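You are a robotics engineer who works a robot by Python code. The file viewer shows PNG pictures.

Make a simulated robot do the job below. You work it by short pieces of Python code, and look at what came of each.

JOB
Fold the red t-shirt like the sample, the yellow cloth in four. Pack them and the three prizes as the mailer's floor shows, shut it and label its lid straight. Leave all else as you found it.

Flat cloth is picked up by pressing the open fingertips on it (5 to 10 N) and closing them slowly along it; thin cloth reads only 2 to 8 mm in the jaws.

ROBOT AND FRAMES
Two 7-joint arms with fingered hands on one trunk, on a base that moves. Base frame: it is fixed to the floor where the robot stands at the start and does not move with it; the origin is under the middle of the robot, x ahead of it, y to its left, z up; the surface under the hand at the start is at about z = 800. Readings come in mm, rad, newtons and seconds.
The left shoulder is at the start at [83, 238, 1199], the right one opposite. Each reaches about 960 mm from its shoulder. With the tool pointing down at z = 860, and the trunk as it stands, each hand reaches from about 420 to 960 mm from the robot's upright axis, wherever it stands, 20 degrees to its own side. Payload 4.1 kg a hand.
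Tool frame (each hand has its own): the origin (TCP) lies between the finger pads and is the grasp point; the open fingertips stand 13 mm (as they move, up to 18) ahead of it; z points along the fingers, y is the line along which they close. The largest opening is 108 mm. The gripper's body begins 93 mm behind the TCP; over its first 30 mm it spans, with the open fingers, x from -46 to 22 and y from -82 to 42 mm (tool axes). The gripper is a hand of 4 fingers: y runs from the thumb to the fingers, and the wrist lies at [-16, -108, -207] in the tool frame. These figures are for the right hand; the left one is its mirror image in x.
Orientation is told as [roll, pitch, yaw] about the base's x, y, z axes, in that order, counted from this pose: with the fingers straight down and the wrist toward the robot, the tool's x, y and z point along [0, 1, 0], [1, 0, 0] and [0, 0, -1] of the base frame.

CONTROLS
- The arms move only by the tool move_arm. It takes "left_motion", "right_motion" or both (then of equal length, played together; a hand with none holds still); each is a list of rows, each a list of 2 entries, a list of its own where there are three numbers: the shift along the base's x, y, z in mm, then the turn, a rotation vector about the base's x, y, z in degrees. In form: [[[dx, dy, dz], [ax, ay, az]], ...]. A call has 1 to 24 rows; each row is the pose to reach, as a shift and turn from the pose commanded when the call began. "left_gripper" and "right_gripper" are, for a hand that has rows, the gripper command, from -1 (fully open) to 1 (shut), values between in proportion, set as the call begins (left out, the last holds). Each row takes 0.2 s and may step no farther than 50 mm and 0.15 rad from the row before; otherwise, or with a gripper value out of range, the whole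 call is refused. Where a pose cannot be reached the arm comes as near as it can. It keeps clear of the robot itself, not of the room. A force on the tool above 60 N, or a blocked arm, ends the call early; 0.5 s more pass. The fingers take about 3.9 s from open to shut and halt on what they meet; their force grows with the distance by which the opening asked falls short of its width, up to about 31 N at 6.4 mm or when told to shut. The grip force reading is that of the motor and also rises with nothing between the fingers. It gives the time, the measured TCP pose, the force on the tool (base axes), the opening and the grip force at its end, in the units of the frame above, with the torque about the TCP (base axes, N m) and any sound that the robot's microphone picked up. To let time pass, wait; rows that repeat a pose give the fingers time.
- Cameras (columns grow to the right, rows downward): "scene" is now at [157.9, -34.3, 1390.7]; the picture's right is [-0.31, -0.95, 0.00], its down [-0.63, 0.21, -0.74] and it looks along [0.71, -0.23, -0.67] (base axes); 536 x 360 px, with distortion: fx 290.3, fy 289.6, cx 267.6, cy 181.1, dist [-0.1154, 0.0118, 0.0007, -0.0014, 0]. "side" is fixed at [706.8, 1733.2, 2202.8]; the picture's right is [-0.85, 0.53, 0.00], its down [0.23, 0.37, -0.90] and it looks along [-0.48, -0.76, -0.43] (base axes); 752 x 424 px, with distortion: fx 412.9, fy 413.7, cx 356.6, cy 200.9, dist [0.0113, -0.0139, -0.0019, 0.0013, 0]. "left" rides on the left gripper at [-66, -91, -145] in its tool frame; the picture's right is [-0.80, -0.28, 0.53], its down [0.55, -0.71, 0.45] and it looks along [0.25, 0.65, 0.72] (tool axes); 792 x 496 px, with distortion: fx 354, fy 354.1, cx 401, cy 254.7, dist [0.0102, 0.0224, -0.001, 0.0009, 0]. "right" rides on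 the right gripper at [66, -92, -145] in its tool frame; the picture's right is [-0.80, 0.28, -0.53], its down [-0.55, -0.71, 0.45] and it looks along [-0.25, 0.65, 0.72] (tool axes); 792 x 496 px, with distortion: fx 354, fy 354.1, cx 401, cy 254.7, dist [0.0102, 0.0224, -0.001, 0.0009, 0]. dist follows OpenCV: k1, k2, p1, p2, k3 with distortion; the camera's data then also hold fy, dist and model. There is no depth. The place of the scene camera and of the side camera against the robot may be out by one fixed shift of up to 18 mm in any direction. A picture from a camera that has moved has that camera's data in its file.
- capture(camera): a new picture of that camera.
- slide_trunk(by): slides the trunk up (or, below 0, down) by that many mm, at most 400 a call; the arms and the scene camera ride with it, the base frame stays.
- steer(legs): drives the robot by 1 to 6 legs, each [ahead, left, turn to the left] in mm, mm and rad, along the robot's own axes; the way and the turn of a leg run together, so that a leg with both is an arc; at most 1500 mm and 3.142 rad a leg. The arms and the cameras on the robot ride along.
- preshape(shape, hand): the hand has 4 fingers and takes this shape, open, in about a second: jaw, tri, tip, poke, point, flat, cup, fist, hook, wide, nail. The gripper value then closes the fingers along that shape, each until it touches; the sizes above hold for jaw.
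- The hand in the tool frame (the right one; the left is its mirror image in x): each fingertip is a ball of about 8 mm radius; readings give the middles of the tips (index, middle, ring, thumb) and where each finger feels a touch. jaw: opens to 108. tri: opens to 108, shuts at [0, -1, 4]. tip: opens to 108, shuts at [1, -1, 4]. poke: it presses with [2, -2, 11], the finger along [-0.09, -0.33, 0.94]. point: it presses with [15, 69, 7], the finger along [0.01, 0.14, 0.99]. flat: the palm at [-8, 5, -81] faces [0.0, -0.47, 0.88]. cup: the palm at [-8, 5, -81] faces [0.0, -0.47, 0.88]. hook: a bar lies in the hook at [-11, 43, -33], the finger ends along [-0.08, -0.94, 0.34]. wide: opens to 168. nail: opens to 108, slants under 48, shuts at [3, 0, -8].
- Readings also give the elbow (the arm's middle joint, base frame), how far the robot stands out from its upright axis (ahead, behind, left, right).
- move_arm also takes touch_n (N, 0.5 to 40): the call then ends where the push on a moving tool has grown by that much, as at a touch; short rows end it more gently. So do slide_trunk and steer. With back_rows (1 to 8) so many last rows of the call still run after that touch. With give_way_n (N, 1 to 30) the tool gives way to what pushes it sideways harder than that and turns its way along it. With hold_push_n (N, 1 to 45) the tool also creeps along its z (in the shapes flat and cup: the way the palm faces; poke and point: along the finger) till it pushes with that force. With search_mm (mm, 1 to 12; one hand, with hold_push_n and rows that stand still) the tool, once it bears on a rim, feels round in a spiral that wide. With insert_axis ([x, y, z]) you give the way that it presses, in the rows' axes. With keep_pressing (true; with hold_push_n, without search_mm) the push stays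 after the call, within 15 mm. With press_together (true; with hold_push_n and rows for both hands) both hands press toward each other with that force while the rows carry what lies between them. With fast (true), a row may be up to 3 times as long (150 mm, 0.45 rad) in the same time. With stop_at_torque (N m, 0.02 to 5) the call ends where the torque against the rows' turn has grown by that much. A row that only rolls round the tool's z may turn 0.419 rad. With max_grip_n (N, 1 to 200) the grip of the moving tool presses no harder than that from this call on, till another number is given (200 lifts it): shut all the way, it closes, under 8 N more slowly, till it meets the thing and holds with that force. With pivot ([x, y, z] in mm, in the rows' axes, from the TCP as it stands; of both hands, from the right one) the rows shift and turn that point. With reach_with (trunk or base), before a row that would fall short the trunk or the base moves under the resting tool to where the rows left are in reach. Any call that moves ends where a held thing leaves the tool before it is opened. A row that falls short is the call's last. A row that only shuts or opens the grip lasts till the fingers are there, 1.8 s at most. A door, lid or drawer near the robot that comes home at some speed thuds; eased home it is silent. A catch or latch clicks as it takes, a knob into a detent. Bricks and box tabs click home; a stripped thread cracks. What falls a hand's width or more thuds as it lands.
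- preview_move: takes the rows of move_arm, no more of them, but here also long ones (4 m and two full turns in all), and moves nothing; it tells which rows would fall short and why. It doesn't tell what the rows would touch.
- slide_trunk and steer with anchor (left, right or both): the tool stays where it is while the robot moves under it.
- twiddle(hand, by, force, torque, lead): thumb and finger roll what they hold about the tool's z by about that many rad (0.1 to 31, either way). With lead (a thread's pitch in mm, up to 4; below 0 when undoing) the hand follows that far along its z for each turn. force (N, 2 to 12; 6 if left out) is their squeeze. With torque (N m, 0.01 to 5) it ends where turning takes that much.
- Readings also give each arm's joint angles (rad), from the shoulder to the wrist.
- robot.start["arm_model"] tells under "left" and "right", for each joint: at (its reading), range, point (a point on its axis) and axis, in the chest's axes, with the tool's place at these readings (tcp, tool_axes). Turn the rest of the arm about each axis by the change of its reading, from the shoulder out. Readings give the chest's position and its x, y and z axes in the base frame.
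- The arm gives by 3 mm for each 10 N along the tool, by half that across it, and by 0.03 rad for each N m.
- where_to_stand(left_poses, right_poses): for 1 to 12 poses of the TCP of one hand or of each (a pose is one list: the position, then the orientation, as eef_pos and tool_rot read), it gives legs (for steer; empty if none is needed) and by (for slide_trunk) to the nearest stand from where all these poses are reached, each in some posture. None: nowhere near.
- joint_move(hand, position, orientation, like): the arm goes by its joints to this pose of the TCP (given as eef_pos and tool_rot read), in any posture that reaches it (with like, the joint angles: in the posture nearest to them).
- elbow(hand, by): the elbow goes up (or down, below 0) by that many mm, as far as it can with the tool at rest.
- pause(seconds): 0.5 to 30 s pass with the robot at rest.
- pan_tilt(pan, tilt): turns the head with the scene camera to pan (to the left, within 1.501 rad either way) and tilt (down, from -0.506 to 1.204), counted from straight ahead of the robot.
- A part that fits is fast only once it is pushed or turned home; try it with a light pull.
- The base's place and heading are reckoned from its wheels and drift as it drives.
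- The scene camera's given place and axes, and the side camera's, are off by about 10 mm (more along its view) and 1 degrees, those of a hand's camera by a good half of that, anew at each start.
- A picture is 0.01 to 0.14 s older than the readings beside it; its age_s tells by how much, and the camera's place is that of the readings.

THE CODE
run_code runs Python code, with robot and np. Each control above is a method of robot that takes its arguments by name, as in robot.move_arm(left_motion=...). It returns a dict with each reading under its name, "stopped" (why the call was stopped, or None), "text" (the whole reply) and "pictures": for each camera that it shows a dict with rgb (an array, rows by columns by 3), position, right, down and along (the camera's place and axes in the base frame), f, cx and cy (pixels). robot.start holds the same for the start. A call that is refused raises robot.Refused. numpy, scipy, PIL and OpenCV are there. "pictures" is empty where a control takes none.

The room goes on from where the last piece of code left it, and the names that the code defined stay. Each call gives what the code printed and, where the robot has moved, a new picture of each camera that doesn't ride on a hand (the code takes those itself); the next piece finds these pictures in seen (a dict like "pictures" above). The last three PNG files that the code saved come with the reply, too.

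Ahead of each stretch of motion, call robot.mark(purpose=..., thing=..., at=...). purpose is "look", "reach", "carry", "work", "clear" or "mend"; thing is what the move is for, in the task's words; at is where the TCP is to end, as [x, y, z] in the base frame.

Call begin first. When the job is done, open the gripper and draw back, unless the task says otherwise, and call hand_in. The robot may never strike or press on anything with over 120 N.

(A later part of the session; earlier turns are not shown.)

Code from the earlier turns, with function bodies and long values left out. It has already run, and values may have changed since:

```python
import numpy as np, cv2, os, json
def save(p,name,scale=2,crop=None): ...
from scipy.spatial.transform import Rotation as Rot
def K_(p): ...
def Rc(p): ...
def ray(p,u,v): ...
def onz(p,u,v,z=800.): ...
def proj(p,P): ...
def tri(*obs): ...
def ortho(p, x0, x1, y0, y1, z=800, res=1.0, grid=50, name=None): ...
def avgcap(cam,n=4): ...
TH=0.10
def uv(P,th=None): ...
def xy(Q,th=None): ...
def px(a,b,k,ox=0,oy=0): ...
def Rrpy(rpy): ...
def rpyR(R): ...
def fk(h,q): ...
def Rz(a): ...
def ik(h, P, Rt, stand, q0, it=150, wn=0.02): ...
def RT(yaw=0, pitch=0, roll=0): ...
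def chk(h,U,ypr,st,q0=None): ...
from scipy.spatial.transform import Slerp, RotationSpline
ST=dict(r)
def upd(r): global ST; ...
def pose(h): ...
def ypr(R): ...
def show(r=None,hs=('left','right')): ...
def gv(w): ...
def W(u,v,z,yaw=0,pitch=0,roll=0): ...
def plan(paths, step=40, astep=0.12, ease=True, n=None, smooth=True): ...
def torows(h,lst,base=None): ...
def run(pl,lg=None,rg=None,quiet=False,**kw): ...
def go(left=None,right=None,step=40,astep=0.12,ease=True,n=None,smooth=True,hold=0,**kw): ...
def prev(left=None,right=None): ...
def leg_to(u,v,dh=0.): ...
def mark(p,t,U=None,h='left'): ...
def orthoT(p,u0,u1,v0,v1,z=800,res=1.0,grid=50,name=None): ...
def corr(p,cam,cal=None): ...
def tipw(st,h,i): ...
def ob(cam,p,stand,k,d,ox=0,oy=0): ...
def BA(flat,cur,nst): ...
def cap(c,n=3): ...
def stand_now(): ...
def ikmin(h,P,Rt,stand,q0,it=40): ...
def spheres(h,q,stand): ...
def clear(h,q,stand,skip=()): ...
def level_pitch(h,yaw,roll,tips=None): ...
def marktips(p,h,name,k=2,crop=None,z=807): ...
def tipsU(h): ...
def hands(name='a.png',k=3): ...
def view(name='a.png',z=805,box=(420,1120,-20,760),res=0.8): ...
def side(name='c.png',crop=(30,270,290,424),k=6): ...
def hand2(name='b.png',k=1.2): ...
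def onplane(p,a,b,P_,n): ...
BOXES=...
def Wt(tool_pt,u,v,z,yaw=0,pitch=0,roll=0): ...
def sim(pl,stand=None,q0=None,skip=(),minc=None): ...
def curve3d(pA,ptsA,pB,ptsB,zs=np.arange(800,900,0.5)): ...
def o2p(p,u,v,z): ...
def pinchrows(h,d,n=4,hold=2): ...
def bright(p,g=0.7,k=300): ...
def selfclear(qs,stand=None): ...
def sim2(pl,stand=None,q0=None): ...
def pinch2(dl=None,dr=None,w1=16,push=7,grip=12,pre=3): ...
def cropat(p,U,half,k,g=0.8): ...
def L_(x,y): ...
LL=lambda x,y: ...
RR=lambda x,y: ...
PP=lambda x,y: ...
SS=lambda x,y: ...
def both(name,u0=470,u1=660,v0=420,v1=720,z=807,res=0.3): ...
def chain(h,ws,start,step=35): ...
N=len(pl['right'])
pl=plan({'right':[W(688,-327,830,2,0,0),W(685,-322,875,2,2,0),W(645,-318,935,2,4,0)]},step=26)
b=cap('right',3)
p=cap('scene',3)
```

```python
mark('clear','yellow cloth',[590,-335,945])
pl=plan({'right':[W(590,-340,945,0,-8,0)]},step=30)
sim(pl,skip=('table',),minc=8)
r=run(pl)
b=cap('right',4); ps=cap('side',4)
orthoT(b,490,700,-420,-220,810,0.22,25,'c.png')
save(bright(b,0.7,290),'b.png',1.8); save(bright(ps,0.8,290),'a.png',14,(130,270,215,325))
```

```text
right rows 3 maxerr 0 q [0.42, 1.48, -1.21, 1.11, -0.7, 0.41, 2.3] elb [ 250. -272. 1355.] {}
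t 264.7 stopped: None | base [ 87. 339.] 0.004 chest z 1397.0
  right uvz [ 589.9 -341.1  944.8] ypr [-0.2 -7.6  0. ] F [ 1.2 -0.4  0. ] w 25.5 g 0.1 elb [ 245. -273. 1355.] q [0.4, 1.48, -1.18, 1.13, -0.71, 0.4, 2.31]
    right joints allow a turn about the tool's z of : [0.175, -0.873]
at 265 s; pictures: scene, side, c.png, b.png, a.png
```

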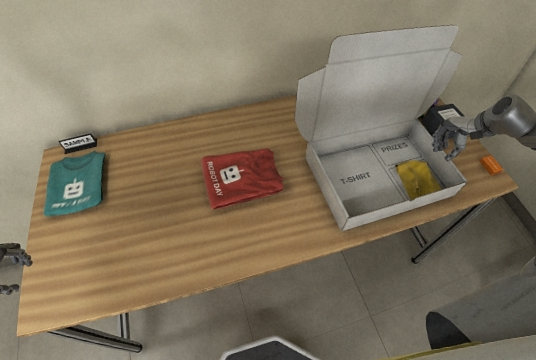

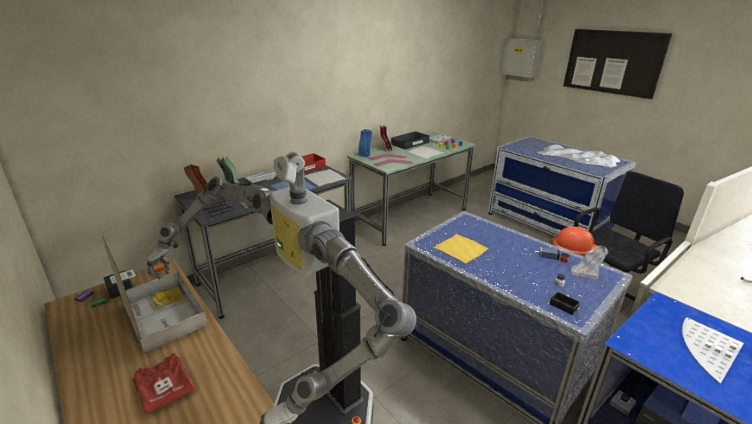

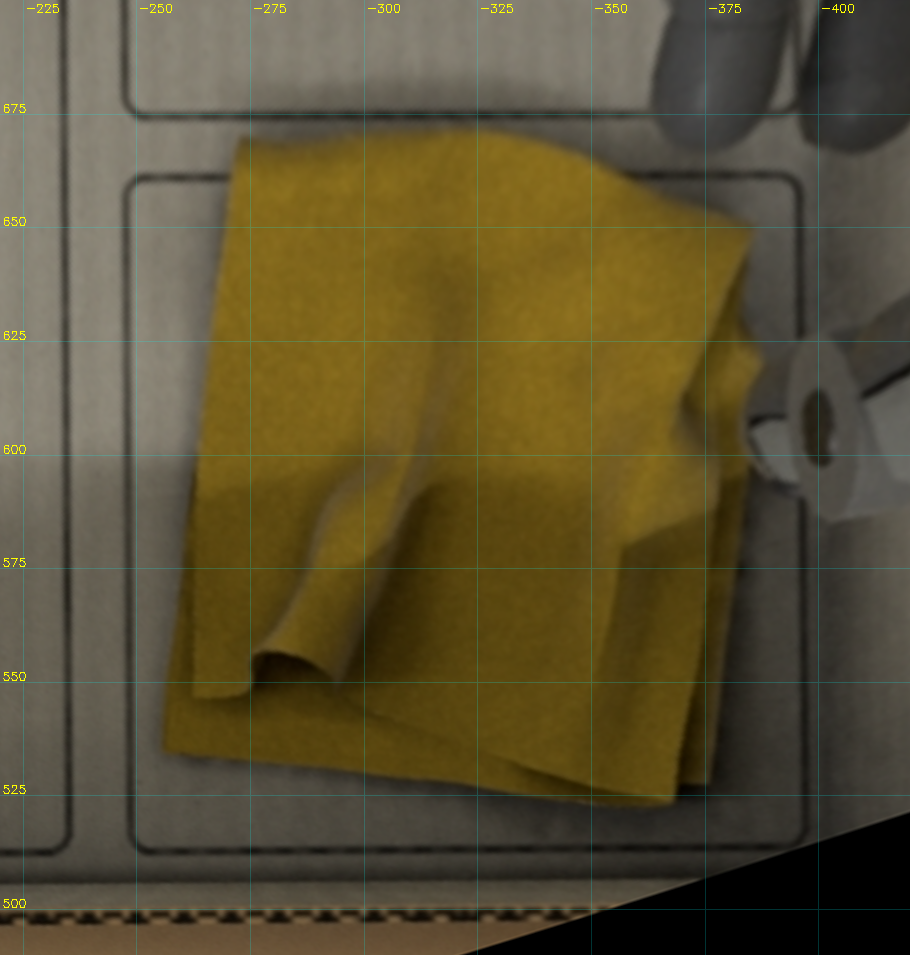

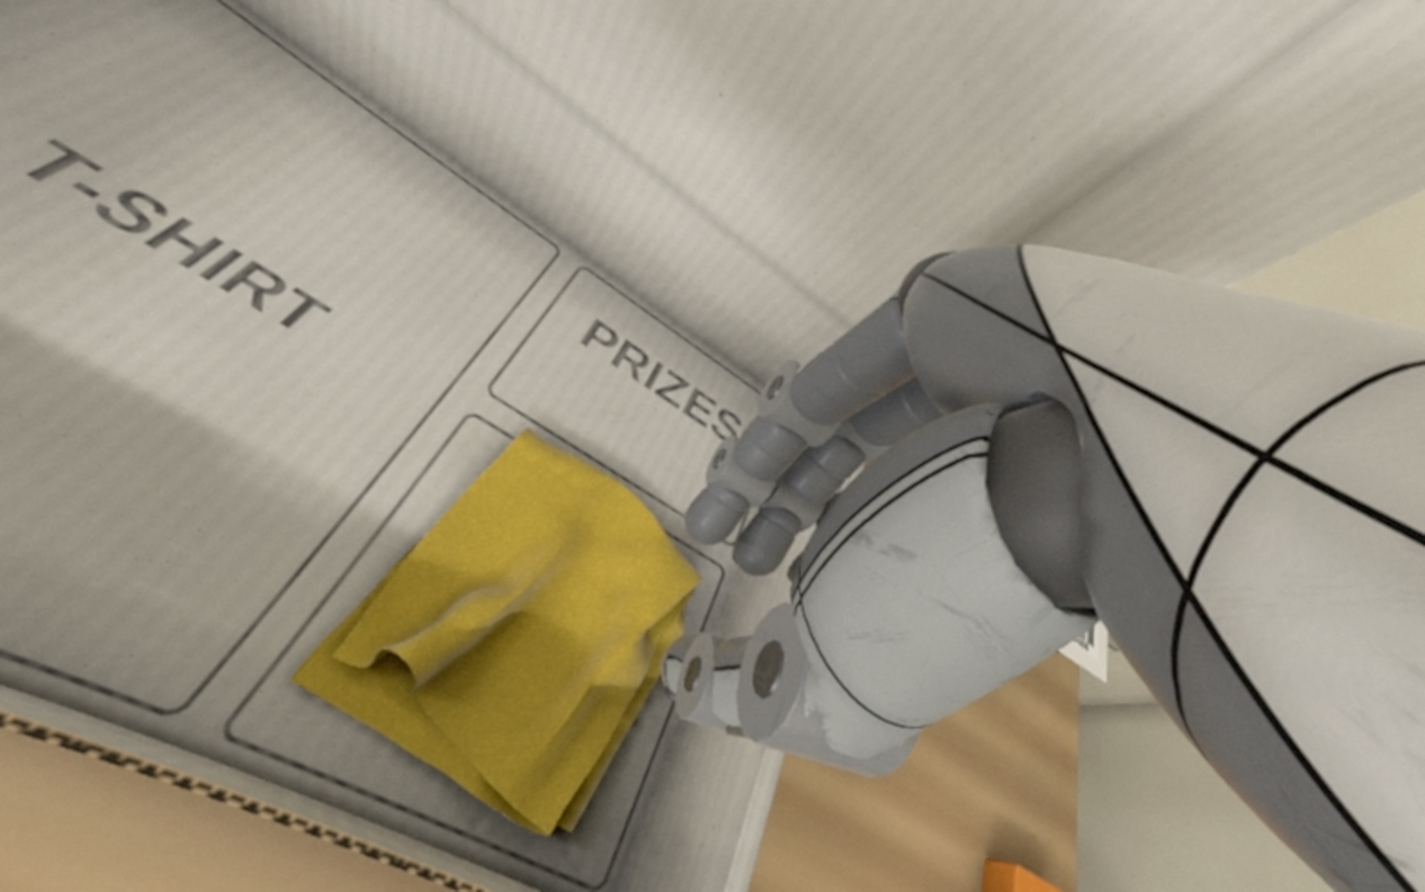

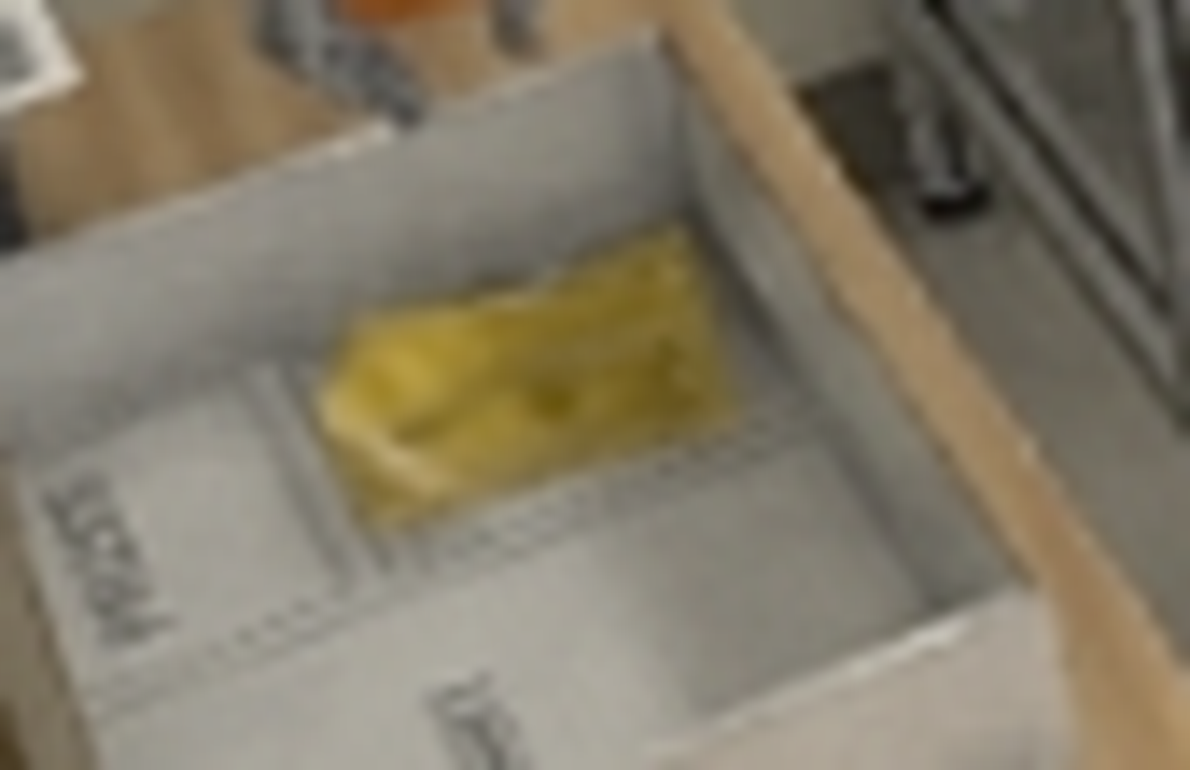

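```python
mark('work','yellow cloth',[603,-296,820])
Wp=Wt([-4,-45,3],560,-284,819,-13,0.5,0); print(uv(Wp[0]))
pl=plan({'right':[(Wp[0]+[0,0,50],Wp[1]),Wp]},step=28)
sim(pl,skip=('table',),minc=4)
r=run(pl,rg=gv(74)); print(tipsU('right'))
r=upd(robot.move_arm(right_motion=[[[0,0,-3],[0,0,0]]]*4,hold_push_n=7)); show(r,['right']); print(tipsU('right'))
mark('clear','yellow cloth',[590,-300,950])
r=go(right=[(pose('right')[0]+[0,0,45],Wp[1]),W(590,-305,950,-8,-6,0)],step=35)
b=cap('right',4); p=cap('scene',3)
orthoT(b,490,700,-420,-220,810,0.22,25,'c.png'); save(bright(p,0.8,290),'a.png',12,(380,145,460,215))
```

```text
[ 604.7 -290.2  822.4]
right rows 6 maxerr 0 q [0.33, 1.24, -1.23, 1.08, -0.67, -0.01, 2.4] elb [ 257. -246. 1262.] {'wR': (59, 'hand', 5), 'wF': (43, 'hand', 5)}
t 266.9 stopped: None | base [ 87. 339.] 0.004 chest z 1397.0
  right uvz [ 605.6 -289.   822.3] ypr [-12.8   0.3   0.1] F [ 0.3 -0.   0.8] w 75.0 g 0.0 elb [ 258. -247. 1264.] q [0.33, 1.24, -1.22, 1.08, -0.78, 0.01, 2.51]
    right joints allow a turn about the tool's z of : [0.0, -1.047]
[[650.7, -289.5, 817.7], [647.3, -307.3, 818.3], [644.0, -324.6, 823.3], [560.6, -283.6, 818.9]]
t 268.2 stopped: None | base [ 87. 339.] 0.004 chest z 1397.0
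  right uvz [ 606.4 -289.4  817.3] ypr [-12.9   0.3   0.1] F [-0.6  1.6  8. ] w 73.5 g 0.1 elb [ 257. -244. 1256.] q [0.32, 1.22, -1.19, 1.05, -0.78, 0.02, 2.48]
    left_mean force : [0.64, -0.63, 0.46]
    right_mean force : [-0.68, 0.35, 6.19]
    right joints allow a turn about the tool's z of : [0.0, -1.047]
[[651.5, -290.2, 813.2], [648.1, -307.8, 813.3], [644.8, -325.1, 818.3], [561.5, -283.9, 813.9]]
t 269.7 stopped: None | base [ 87. 339.] 0.004 chest z 1397.0
  right uvz [ 589.3 -305.4  947.2] ypr [-7.9 -5.7 -0.2] F [ 0.7  0.2 -0.1] w 74.7 g 0.1 elb [ 260. -272. 1396.] q [0.65, 1.57, -1.57, 1.33, -0.71, 0.15, 2.57]
    right joints allow a turn about the tool's z of : [0.0, -1.396]
at 270 s; pictures: scene, side, c.png, a.png
```

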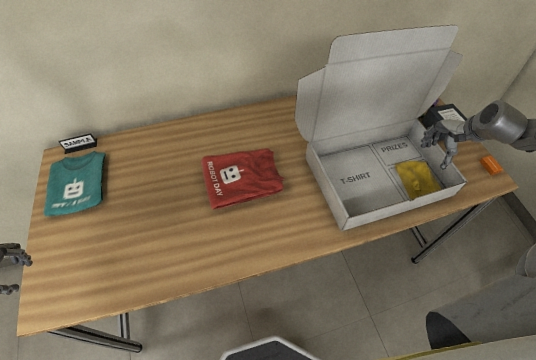

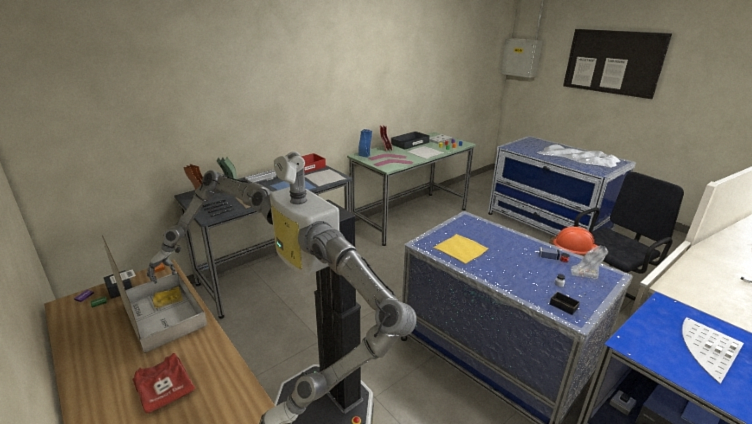

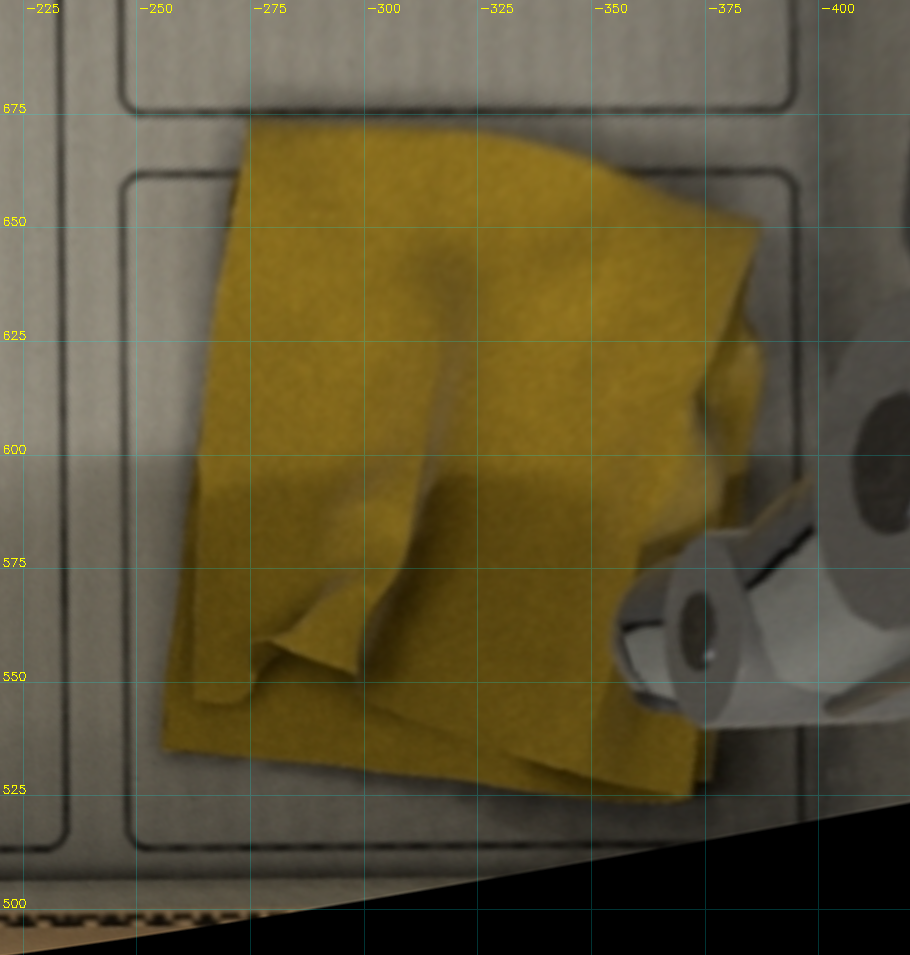

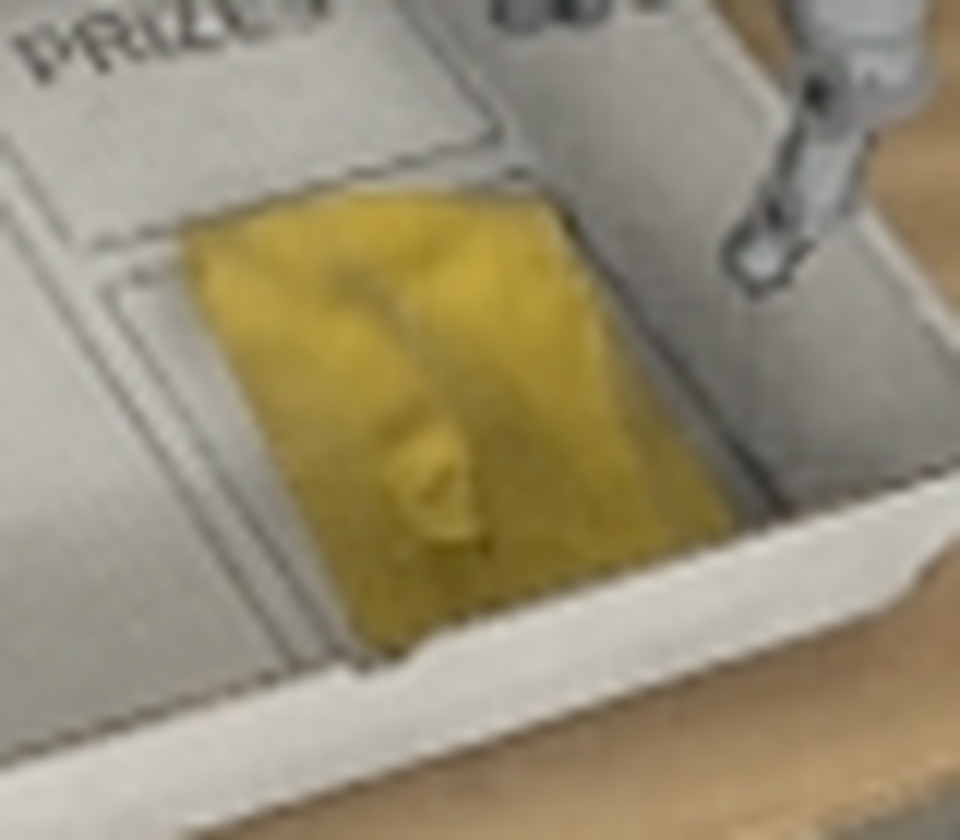

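```python
p=cap('scene',5); P33=p
orthoT(p,630,900,70,390,825,0.3,25,'a.png')
ps=cap('side',4); save(bright(ps,0.8,290),'b.png',12,(120,340,210,420))
print(ST['stands out'],ST['trunk travel left (down, up)'])
# floor plan behind the robot
orthoT(ps,-1300,500,-900,1000,0,2.0,100,'c.png')
```

```text
[580.0, 290.0, 690.0, 760.0] [-903.0, 37.0]
at 270 s; pictures: a.png, b.png, c.png
```

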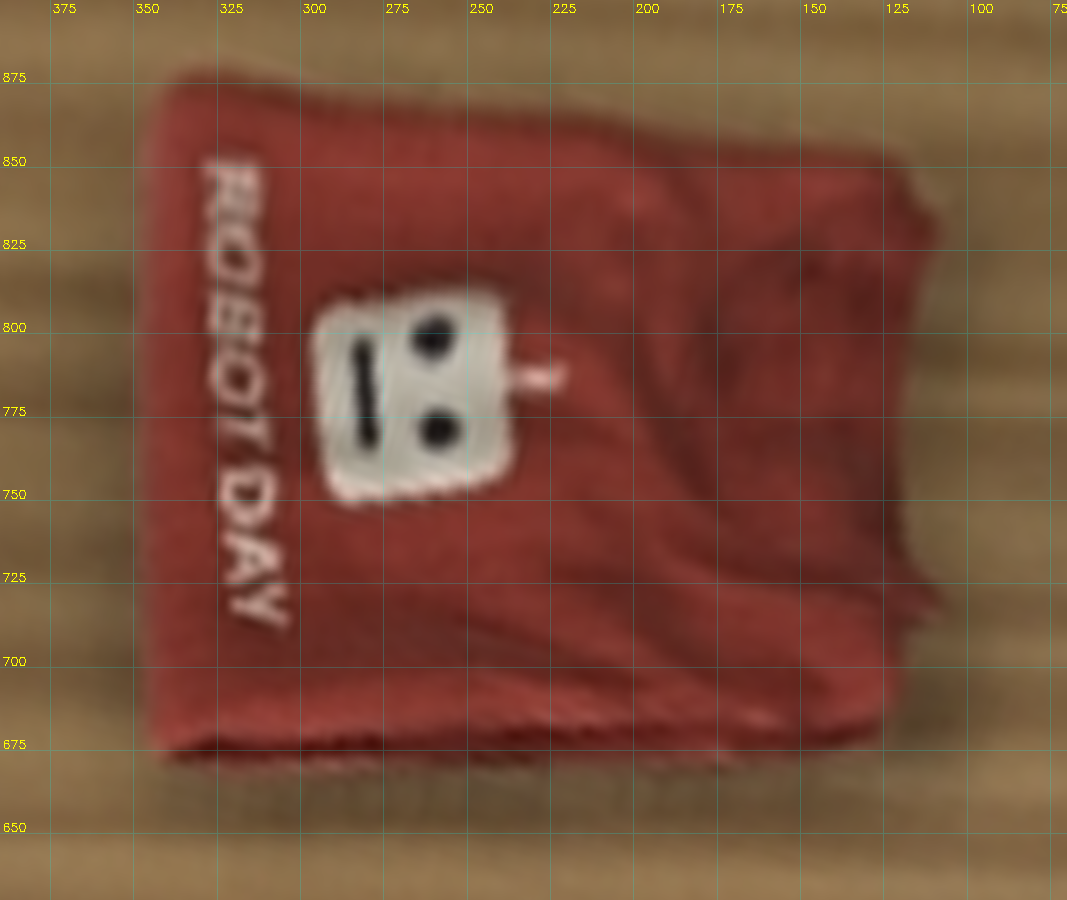

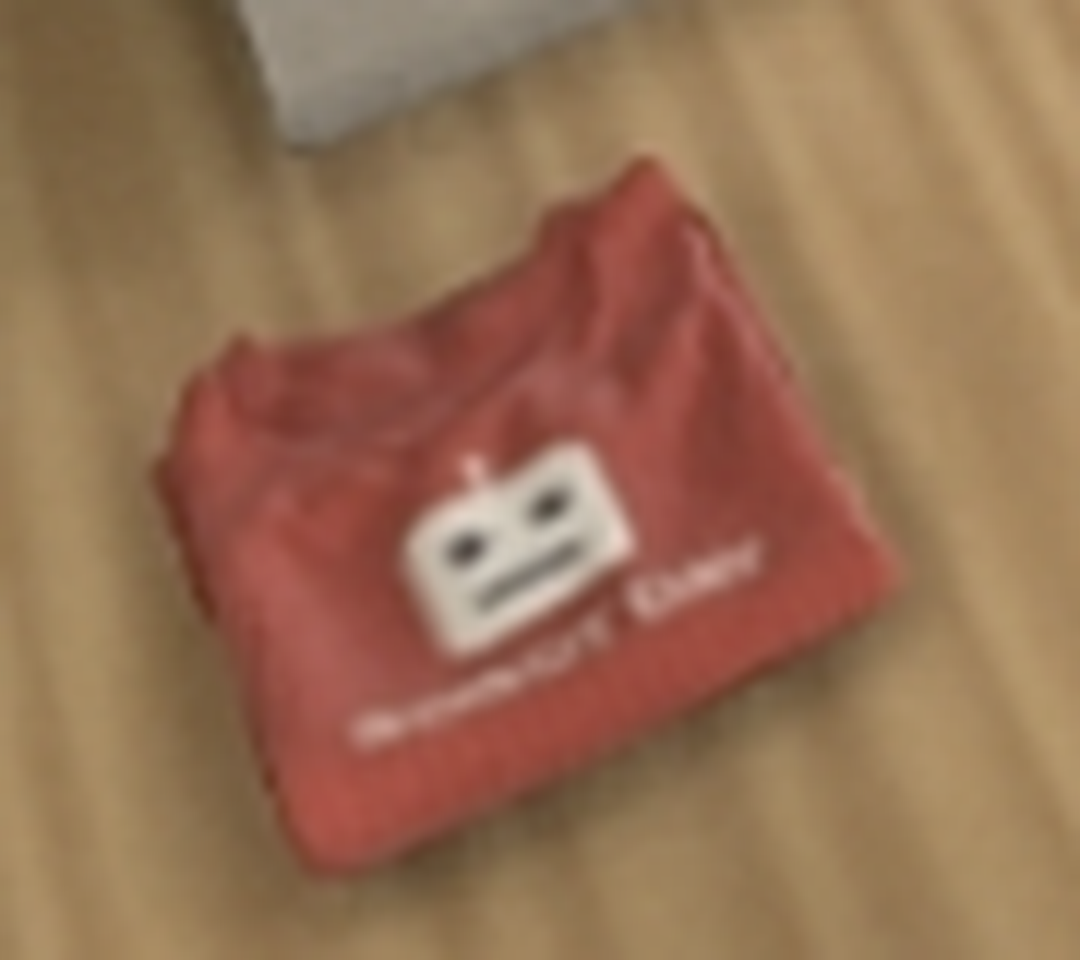

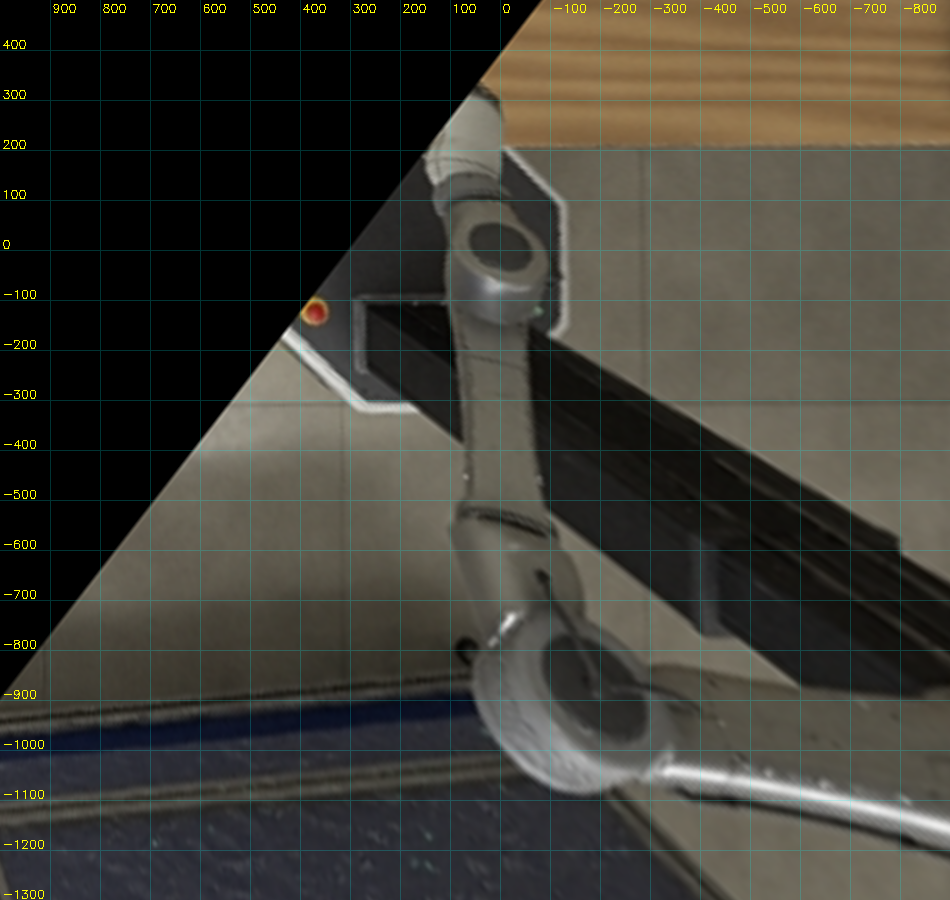

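```python
def mkstand(u,v,dh,z): 
    q=xy([u,v]); return (q[0],q[1],TH+dh,z)
def shirtpose(F,ang,a_,b_,z,psi,pitch=0.5,roll=0):
    t=np.radians(ang); return W(F[0]+a_*np.cos(t)-b_*np.sin(t),F[1]+a_*np.sin(t)+b_*np.cos(t),z,ang+psi,pitch,roll)
def slide_path(vF,n=14,z=820):
    C0=np.array([767,231.]); C1=np.array([407+115,vF]); out={'left':[],'right':[]}
    for t in np.arange(0,n+1)/n:
        e=t-0.5*np.sin(2*np.pi*t)/(2*np.pi); ang=-90+90*min(1,e/0.85)**1.0; C=C0+(C1-C0)*np.array([e**1.5,e]); ta=np.radians(ang); F=C-115*np.array([np.cos(ta),np.sin(ta)])
        out['left'].append(shirtpose(F,ang,92,55,z,5)); out['right'].append(shirtpose(F,ang,150,-52,z,52))
    return out
def RTloc(pitch,rho): 
    return RT(0,pitch,0)@Rot.from_rotvec([0,np.radians(rho),0]).as_matrix()
print(ypr(RTloc(0,10)),ypr(RTloc(50,10)))
def clampW(u,vc,z,pitch,rl=-5,rr=20,half=64):
    return (xy([u,vc+half,z]),RTloc(pitch,-rl*SG)),(xy([u,vc-half,z]),RTloc(pitch,-rr*SG))
SG=-1 if ypr(RTloc(0,10))[2]>0 else 1
print([ypr(x[1]) for x in clampW(500,0,900,0)])
def evalall(stand,vF,verbose=True):
    sp=slide_path(vF); q0={}
    for h in sp:
        q=np.array({'left':[0.5,0.5,-1.3,1.7,0,-1.2,1.3],'right':[0.5,0.6,-1.3,1.7,0,-1.2,1.5]}[h])
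        for P_,R_ in chain(h,[sp[h][0]],W(600,stand_v(stand)+(100 if h=='left' else -100),900,0,0,0)): q=ikmin(h,P_,R_,stand,q)[0]
        q0[h]=q
    print('slide'); qs=sim(sp,stand,q0,skip=('table',)); sim2(sp,stand,q0)
    seq=[(480,vF,900,25),(385,vF,850,50),(438,vF,815,52),(500,vF,930,45),(560,vF-40,1130,42),(680,-117,1130,45),(758,-117,1050,45),(700,-117,975,35),(640,-117,915,15),(590,-117,868,0),(566,-117,845,-5)]
    ws=[clampW(*x) for x in seq]
    n=5; pl={h:[] for h in sp}
    for k,h in enumerate(('left','right')):
        prev_=sp[h][-1]
        for w in ws:
            sl=Slerp([0,1],Rot.from_matrix([prev_[1],w[k][1]])); pl[h]+=[(prev_[0]+(w[k][0]-prev_[0])*t,sl(t).as_matrix()) for t in np.arange(1,n+1)/n]; prev_=w[k]
    print('carry'); sim(pl,stand,qs); sim2(pl,stand,qs)
    for h in pl:
        q=qs[h]; o=[]
        for i,(P_,R_) in enumerate(pl[h]):
            q,ep,er,_=ikmin(h,P_,R_,stand,q)
            if i%n==n-1: o.append((round(q[3],1),round(q[5],1),round(ep+3*er)))
        print(h,[tuple(float(t) for t in x) for x in o])
def stand_v(st): return uv([st[0],st[1]])[1]
for ub,vb,z in ((40,110,1340),(0,90,1320)):
    print('=====',ub,vb,z); evalall(mkstand(ub,vb,0,z),135)
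```

```text
[ 0. -0. 10.] [ 0. 50. 10.]
[array([ 0., -0., -5.]), array([ 0., -0., 20.])]
===== 40 110 1340
slide
left rows 15 maxerr 1660 q [1.67, 0.13, -2.54, 2.08, 0.27, -1.11, -2.97] elb [ 507.  262. 1352.] {'lid': (28, 'hand', 11), 'wing_hi': (-13, 'cam', 11)}
right rows 15 maxerr 0 q [0.78, 0.69, -1.54, 1.83, 0.32, -0.69, 0.86] elb [ 385. -314. 1134.] {'wL': (34, 'hand', 14), 'wF': (39, 'hand', 14)}
self (-54, 'fore', 'wrist', 10)
carry
left rows 55 maxerr 300 q [1.99, -0.35, -2.54, 1.57, 0.67, -0.42, -2.97] elb [ 409.   78. 1389.] {'wF': (16, 'hand', 54)}
right rows 55 maxerr 0 q [0.34, 1.13, -1.07, 1.93, 0.4, -0.59, 1.38] elb [ 225. -457. 1174.] {'table': (55, 'hand', 14), 'lid': (22, 'hand', 34), 'wing_hi': (22, 'hand', 34), 'wL': (34, 'hand', 0), 'wF': (38, 'hand', 0)}
self (-17, 'cam', 'cam', 24)
left [(2.3, -1.9, 169.0), (2.1, -2.0, 230.0), (2.0, -2.0, 300.0), (2.4, -2.0, 256.0), (2.5, -1.8, 95.0), (1.9, -1.1, 57.0), (1.5, -1.1, 164.0), (1.6, -1.1, 143.0), (1.6, -0.7, 131.0), (1.6, -0.5, 136.0), (1.6, -0.4, 140.0)]
right [(2.1, -0.9, 0.0), (1.7, -0.9, 0.0), (1.5, -0.9, 0.0), (1.9, -0.7, 0.0), (2.4, -1.1, 0.0), (2.1, -0.4, 0.0), (1.7, -0.2, 0.0), (1.8, -0.3, 0.0), (1.9, -0.5, 0.0), (1.9, -0.6, 0.0), (1.9, -0.6, 0.0)]
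===== 0 90 1320
slide
left rows 15 maxerr 1643 q [1.74, 0.22, -2.54, 2.06, 0.21, -1.0, -2.97] elb [ 470.  264. 1367.] {'wF': (56, 'wrist', 11)}
right rows 15 maxerr 0 q [1.23, 0.62, -2.04, 1.69, 0.08, -0.43, 1.56] elb [ 437. -274. 1232.] {'wL': (34, 'hand', 14), 'wF': (39, 'hand', 14)}
self (-73, 'fore', 'wrist', 11)
carry
left rows 55 maxerr 319 q [2.0, -0.27, -2.54, 1.56, 0.61, -0.35, -2.97] elb [ 385.   78. 1387.] {'table': (55, 'hand', 14), 'wF': (18, 'hand', 54)}
right rows 55 maxerr 0 q [0.72, 1.18, -1.5, 1.86, 0.28, -0.48, 1.75] elb [ 264. -469. 1216.] {'table': (55, 'hand', 14), 'lid': (22, 'hand', 34), 'wing_hi': (22, 'hand', 34), 'wL': (34, 'hand', 0), 'wF': (38, 'hand', 0)}
self (-10, 'cam', 'cam', 26)
left [(2.3, -1.7, 196.0), (2.2, -2.0, 319.0), (1.9, -2.0, 224.0), (2.2, -2.0, 195.0), (2.5, -1.7, 150.0), (1.8, -1.1, 100.0), (1.5, -1.0, 184.0), (1.5, -1.0, 165.0), (1.6, -0.7, 158.0), (1.6, -0.4, 164.0), (1.6, -0.3, 166.0)]
right [(2.1, -1.3, 0.0), (1.7, -1.4, 0.0), (1.5, -1.3, 0.0), (1.9, -1.2, 0.0), (2.4, -1.3, 0.0), (1.9, -0.5, 0.0), (1.5, -0.2, 0.0), (1.6, -0.3, 0.0), (1.8, -0.5, 0.0), (1.9, -0.5, 0.0), (1.9, -0.5, 0.0)]
at 270 s; pictures: none, as the robot has not moved
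```

```python
import io,contextlib,time
def slide_path(vF,psiL=25,psiR=52,n=12,z=820,L=(92,45),Rr=(145,-52)):
    C0=np.array([767,231.]); C1=np.array([407+115,vF]); out={'left':[],'right':[]}
    for t in np.arange(0,n+1)/n:
        e=t-0.5*np.sin(2*np.pi*t)/(2*np.pi); ang=-90+90*e; C=C0+(C1-C0)*np.array([e,e]); ta=np.radians(ang); F=C-115*np.array([np.cos(ta),np.sin(ta)])
        out['left'].append(shirtpose(F,ang,*L,z,psiL)); out['right'].append(shirtpose(F,ang,*Rr,z,psiR))
    return out
def track(h,lst,stand,q):
    em=0; qs=[]
    for P_,R_ in lst:
        q,ep,er,_=ikmin(h,P_,R_,stand,q,it=25); em=max(em,ep+3*er); qs.append(q)
    return em,qs
QN={'left':np.array([0.5,0.5,-1.3,1.7,0,-1.2,1.3]),'right':np.array([0.5,0.6,-1.3,1.7,0,-1.2,1.5])}
t0=time.time()
for ub,vb,z,vF,pL in ((90,339,1396,230,25),(120,260,1330,170,25),(120,200,1300,150,25),(90,200,1300,150,30),(60,150,1280,140,30),(150,250,1396,170,20),(120,260,1330,170,10)):
    stand=mkstand(ub,vb,0,z); sp=slide_path(vF,pL); res={}
    for h in sp:
        q=track(h,chain(h,[sp[h][0]],W(ub+520,vb+(100 if h=='left' else -100),900,0,0,0),60),stand,QN[h])[1][-1]
        res[h]=track(h,sp[h],stand,q)
    sc=min(selfclear({'left':a_,'right':b_},stand)+(i,) for i,(a_,b_) in enumerate(zip(res['left'][1],res['right'][1])))
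    print(ub,vb,z,vF,pL,[round(res[h][0]) for h in res],sc,[np.array(res[h][1])[[0,-1]][:,[3,5]].round(1).tolist() for h in res])
print(time.time()-t0)
```

```text
90 339 1396 230 25 [1544, 0] (-37, 'cam', 'cam', 0) [[[0.3, -0.6], [1.7, -1.2]], [[1.3, -1.4], [1.8, -0.4]]]
120 260 1330 170 25 [0, 0] (-17, 'cam', 'cam', 0) [[[1.2, -0.4], [1.8, -1.9]], [[1.5, -1.7], [2.1, -0.6]]]
120 200 1300 150 25 [0, 0] (-17, 'cam', 'cam', 0) [[[1.3, -0.5], [1.9, -2.0]], [[1.5, -1.8], [2.2, -0.7]]]
90 200 1300 150 30 [3, 0] (-21, 'cam', 'cam', 0) [[[1.2, -0.5], [1.9, -2.0]], [[1.4, -1.7], [2.1, -0.7]]]
60 150 1280 140 30 [8, 0] (-22, 'cam', 'cam', 12) [[[1.1, -0.6], [2.0, -2.0]], [[1.2, -1.7], [2.1, -0.8]]]
150 250 1396 170 20 [0, 0] (-11, 'cam', 'cam', 0) [[[1.1, 0.3], [1.7, -1.6]], [[1.4, -1.6], [1.9, -0.5]]]
120 260 1330 170 10 [0, 0] (6, 'cam', 'cam', 0) [[[1.0, -0.7], [1.9, -1.8]], [[1.5, -1.7], [2.1, -0.6]]]
2.6367290019989014
at 270 s; pictures: none, as the robot has not moved
```

```python
for ub,vb,z,vF,pL,L,Rr in ((120,260,1330,170,12,(95,50),(120,-55)),(120,260,1330,170,15,(100,50),(105,-57)),(120,230,1330,150,12,(100,50),(115,-57))):
    stand=mkstand(ub,vb,0,z); sp=slide_path(vF,pL,52,L=L,Rr=Rr); res={}
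    for h in sp:
        q=track(h,chain(h,[sp[h][0]],W(ub+520,vb+(100 if h=='left' else -100),900,0,0,0),60),stand,QN[h])[1][-1]
        res[h]=track(h,sp[h],stand,q)
    sc=min(selfclear({'left':a_,'right':b_},stand)+(i,) for i,(a_,b_) in enumerate(zip(res['left'][1],res['right'][1])))
    print(ub,vb,z,vF,pL,[round(res[h][0]) for h in res],sc,[np.array(res[h][1])[[0,-1]][:,[3,5]].round(1).tolist() for h in res])
def carry_eval(stand,vF,rl=-6,rr=22):
    seq=[(385,vF,850,50),(438,vF,815,52),(500,vF,930,45),(580,vF-50,1125,42),(690,-117,1120,45),(758,-117,1050,45),(700,-117,975,35),(640,-117,915,15),(590,-117,868,0),(566,-117,845,-5)]
    ws=[clampW(*x,rl=rl,rr=rr) for x in seq]; n=4; pl={h:[] for h in QN}; q0={}
    for k,h in enumerate(('left','right')):
        q0[h]=track(h,chain(h,[ws[0][k]],W(500,vF+(100 if h=='left' else -100),900,0,0,0),60),stand,QN[h])[1][-1]
        prev_=ws[0][k]
        for w in ws[1:]:
            sl=Slerp([0,1],Rot.from_matrix([prev_[1],w[k][1]])); pl[h]+=[(prev_[0]+(w[k][0]-prev_[0])*t,sl(t).as_matrix()) for t in np.arange(1,n+1)/n]; prev_=w[k]
    sim(pl,stand,q0); sim2(pl,stand,q0)
    for h in pl:
        e,qs=track(h,pl[h],stand,q0[h]); print(h,np.array(qs)[n-1::n][:,[3,5]].round(1).tolist())
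for st_,vF in (((0,60,1330),150),((-30,30,1330),150),((20,80,1396),150)):
    print('==',st_); carry_eval(mkstand(st_[0],st_[1],0,st_[2]),vF)
```

```text
120 260 1330 170 12 [0, 0] (6, 'cam', 'cam', 0) [[[1.0, -0.6], [1.9, -1.8]], [[1.5, -1.7], [2.1, -0.6]]]
120 260 1330 170 15 [0, 0] (11, 'fore', 'cam', 3) [[[1.0, -0.6], [1.8, -1.8]], [[1.4, -1.7], [2.2, -0.6]]]
120 230 1330 150 12 [0, 0] (10, 'cam', 'cam', 0) [[[1.0, -0.6], [1.9, -1.8]], [[1.4, -1.7], [2.1, -0.7]]]
== (0, 60, 1330)
left rows 36 maxerr 0 q [0.58, 0.05, -1.05, 1.48, 0.03, -1.41, 1.28] elb [ 296.  268. 1016.] {'lid': (28, 'hand', 19), 'wing_hi': (28, 'hand', 19), 'wL': (11, 'hand', 35), 'wF': (45, 'hand', 35)}
right rows 36 maxerr 0 q [0.69, 1.12, -1.46, 1.85, 0.25, -0.5, 1.77] elb [ 268. -488. 1204.] {'table': (54, 'hand', 3), 'lid': (21, 'hand', 19), 'wing_hi': (21, 'hand', 19), 'wF': (37, 'hand', 35)}
self (23, 'cam', 'cam', 0)
left [[1.6, -1.1], [2.0, -1.0], [2.3, -1.4], [1.6, -1.3], [1.3, -1.1], [1.4, -1.1], [1.5, -1.3], [1.5, -1.4], [1.5, -1.4]]
right [[1.4, -1.3], [1.8, -1.1], [2.2, -1.2], [1.9, -0.5], [1.5, -0.2], [1.6, -0.3], [1.8, -0.5], [1.8, -0.5], [1.8, -0.5]]
== (-30, 30, 1330)
left rows 36 maxerr 0 q [0.62, 0.11, -1.03, 1.47, 0.1, -1.36, 1.25] elb [ 282.  261. 1026.] {'lid': (28, 'hand', 19), 'wing_hi': (28, 'hand', 19), 'wL': (11, 'hand', 35), 'wF': (45, 'hand', 35)}
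right rows 36 maxerr 0 q [0.75, 1.03, -1.46, 1.79, 0.33, -0.54, 1.73] elb [ 266. -494. 1192.] {'table': (54, 'hand', 3), 'lid': (21, 'hand', 19), 'wing_hi': (21, 'hand', 19), 'wF': (37, 'hand', 35)}
self (23, 'cam', 'cam', 0)
left [[1.6, -1.0], [1.9, -0.9], [2.3, -1.3], [1.6, -1.2], [1.2, -1.0], [1.3, -1.1], [1.4, -1.2], [1.5, -1.3], [1.5, -1.4]]
right [[1.3, -1.2], [1.7, -1.1], [2.1, -1.2], [1.8, -0.5], [1.4, -0.3], [1.5, -0.4], [1.7, -0.5], [1.8, -0.5], [1.8, -0.5]]
== (20, 80, 1396)
left rows 36 maxerr 0 q [0.51, -0.03, -1.1, 1.3, -0.07, -1.26, 1.32] elb [ 287.  264. 1068.] {'lid': (28, 'hand', 19), 'wing_hi': (28, 'hand', 19), 'wL': (11, 'hand', 35), 'wF': (45, 'hand', 35)}
right rows 36 maxerr 0 q [0.65, 1.07, -1.57, 1.66, -0.07, -0.34, 2.05] elb [ 284. -460. 1247.] {'table': (54, 'hand', 3), 'lid': (21, 'hand', 19), 'wing_hi': (21, 'hand', 19), 'wF': (37, 'hand', 35)}
self (23, 'cam', 'cam', 0)
left [[1.3, -1.2], [1.8, -1.0], [2.2, -1.3], [1.5, -1.2], [1.1, -1.0], [1.2, -1.0], [1.3, -1.2], [1.3, -1.2], [1.3, -1.3]]
right [[1.2, -1.3], [1.7, -1.1], [2.2, -1.1], [1.8, -0.4], [1.4, 0.1], [1.4, -0.1], [1.6, -0.3], [1.6, -0.3], [1.6, -0.3]]
at 270 s; pictures: none, as the robot has not moved
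```

```python
vF=160
sp=slide_path(vF,10,50,n=16,L=(100,52),Rr=(112,-58))
off=xy([-33,109,66+62])
hl=(sp['left'][0][0]+off,sp['left'][0][1]); hr=(sp['right'][0][0]+off,sp['right'][0][1])
pl=plan({'left':[W(640,680,960,-40,3,0),W(740,500,960,-65,1,0),hl],'right':[W(590,-120,965,0,-3,0),W(620,150,955,-15,0,0),hr]},step=46)
qs=sim(pl,minc=15); m=sim2(pl)
stand=mkstand(120,230,0,1331)
dn={h:[(sp[h][0][0]+[0,0,62*(1-t)],sp[h][0][1]) for t in (0.3,0.6,1)]+sp[h] for h in sp}
q2=sim(dn,stand,qs,skip=('table',)); sim2(dn,stand,qs)
for h in dn: print(h,np.array(track(h,dn[h],stand,qs[h])[1])[[2,8,13,-1]].round(2).tolist())
```

```text
left rows 19 maxerr 0 q [1.55, 0.35, -2.51, 1.1, 0.72, 0.5, 1.03] elb [ 560.  584. 1386.] {}
right rows 19 maxerr 0 q [1.19, 0.33, -1.7, 1.67, 0.72, -1.68, 2.46] elb [ 534.   82. 1267.] {}
self (13, 'cam', 'cam', 18)
left rows 20 maxerr 0 q [0.59, 0.34, -1.65, 1.98, -0.07, -1.81, 1.94] elb [ 415.  546. 1025.] {}
right rows 20 maxerr 0 q [0.95, 0.97, -2.05, 2.08, -0.33, -0.65, 1.58] elb [ 459. -269. 1217.] {'wL': (45, 'hand', 19), 'wF': (45, 'hand', 19)}
self (13, 'cam', 'cam', 0)
left [[1.39, 0.28, -2.51, 0.88, 0.67, 0.55, 1.06], [1.22, 0.57, -1.97, 1.45, 0.51, -0.21, 1.03], [0.78, 0.56, -1.62, 1.91, 0.05, -1.2, 1.56], [0.54, 0.33, -1.6, 1.97, -0.12, -1.81, 1.88]]
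right [[1.11, 0.26, -1.76, 1.51, 0.65, -1.58, 2.45], [1.09, 0.46, -1.89, 1.83, 0.39, -1.48, 2.33], [1.08, 0.76, -2.13, 2.06, -0.13, -1.07, 2.02], [1.07, 0.93, -2.19, 2.06, -0.42, -0.65, 1.77]]
at 270 s; pictures: none, as the robot has not moved
```

```python
mark('reach','red t-shirt',[765,238,882])
r=run(pl,lg=gv(52),rg=gv(50))
r=upd(robot.steer(legs=[leg_to(120,230,0)])); show(r,['left','right'])
r=upd(robot.slide_trunk(by=-66)); show(r,['left','right'])
a=cap('left',2); b=cap('right',2)
save(np.hstack([marktips(a,'left',None,1,z=825),marktips(b,'right',None,1,z=825)]),'b.png',1.2)
a,b=both('c.png',640,890,80,380,828,0.35)
```

```text
t 274.7 stopped: None | base [ 87. 339.] 0.004 chest z 1395.1
  left uvz [786.7 356.  947.6] ypr [-80.    0.7   0.3] F [ 0.1 -0.   0.5] w 50.7 g 0.0 elb [ 562.  594. 1392.] q [1.56, 0.38, -2.48, 1.16, 0.7, 0.46, 1.01]
  right uvz [676.9 343.6 946.8] ypr [-39.9  -0.    0.3] F [ 0.6 -1.4 -0.2] w 50.0 g 0.1 elb [ 546.   88. 1294.] q [1.28, 0.33, -1.79, 1.71, 0.79, -1.62, 2.54]
    left joints allow a turn about the tool's z of : [0.524, -0.349]
    right joints allow a turn about the tool's z of : [0.524, -3.84]
t 276.5 stopped: None | base [122. 232.] -0.003 chest z 1395.1
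  left uvz [819.9 241.4 946.6] ypr [-80.3   0.5   0. ] F [0.9 1.4 1.5] w 50.7 g 0.1 elb [ 598.  480. 1391.] q [1.56, 0.38, -2.48, 1.16, 0.7, 0.46, 1.02]
  right uvz [709.7 229.  946.8] ypr [-40.3   0.3   0. ] F [ 1.2 -0.8  0.4] w 50.0 g 0.1 elb [ 577.  -24. 1294.] q [1.28, 0.33, -1.79, 1.71, 0.79, -1.63, 2.55]
t 277.9 stopped: None | base [122. 232.] -0.003 chest z 1327.5
  left uvz [819.3 242.6 881.3] ypr [-80.3   0.5   0. ] F [ 1.5  0.5 -0.1] w 50.7 g 0.0 elb [ 598.  480. 1326.] q [1.56, 0.38, -2.48, 1.16, 0.71, 0.46, 1.01]
  right uvz [709.7 230.2 881.5] ypr [-40.3   0.3   0. ] F [-0.7 -0.   0.7] w 50.0 g 0.0 elb [ 578.  -23. 1229.] q [1.29, 0.33, -1.79, 1.72, 0.8, -1.63, 2.55]
at 278 s; pictures: scene, side, b.png, c.png
```

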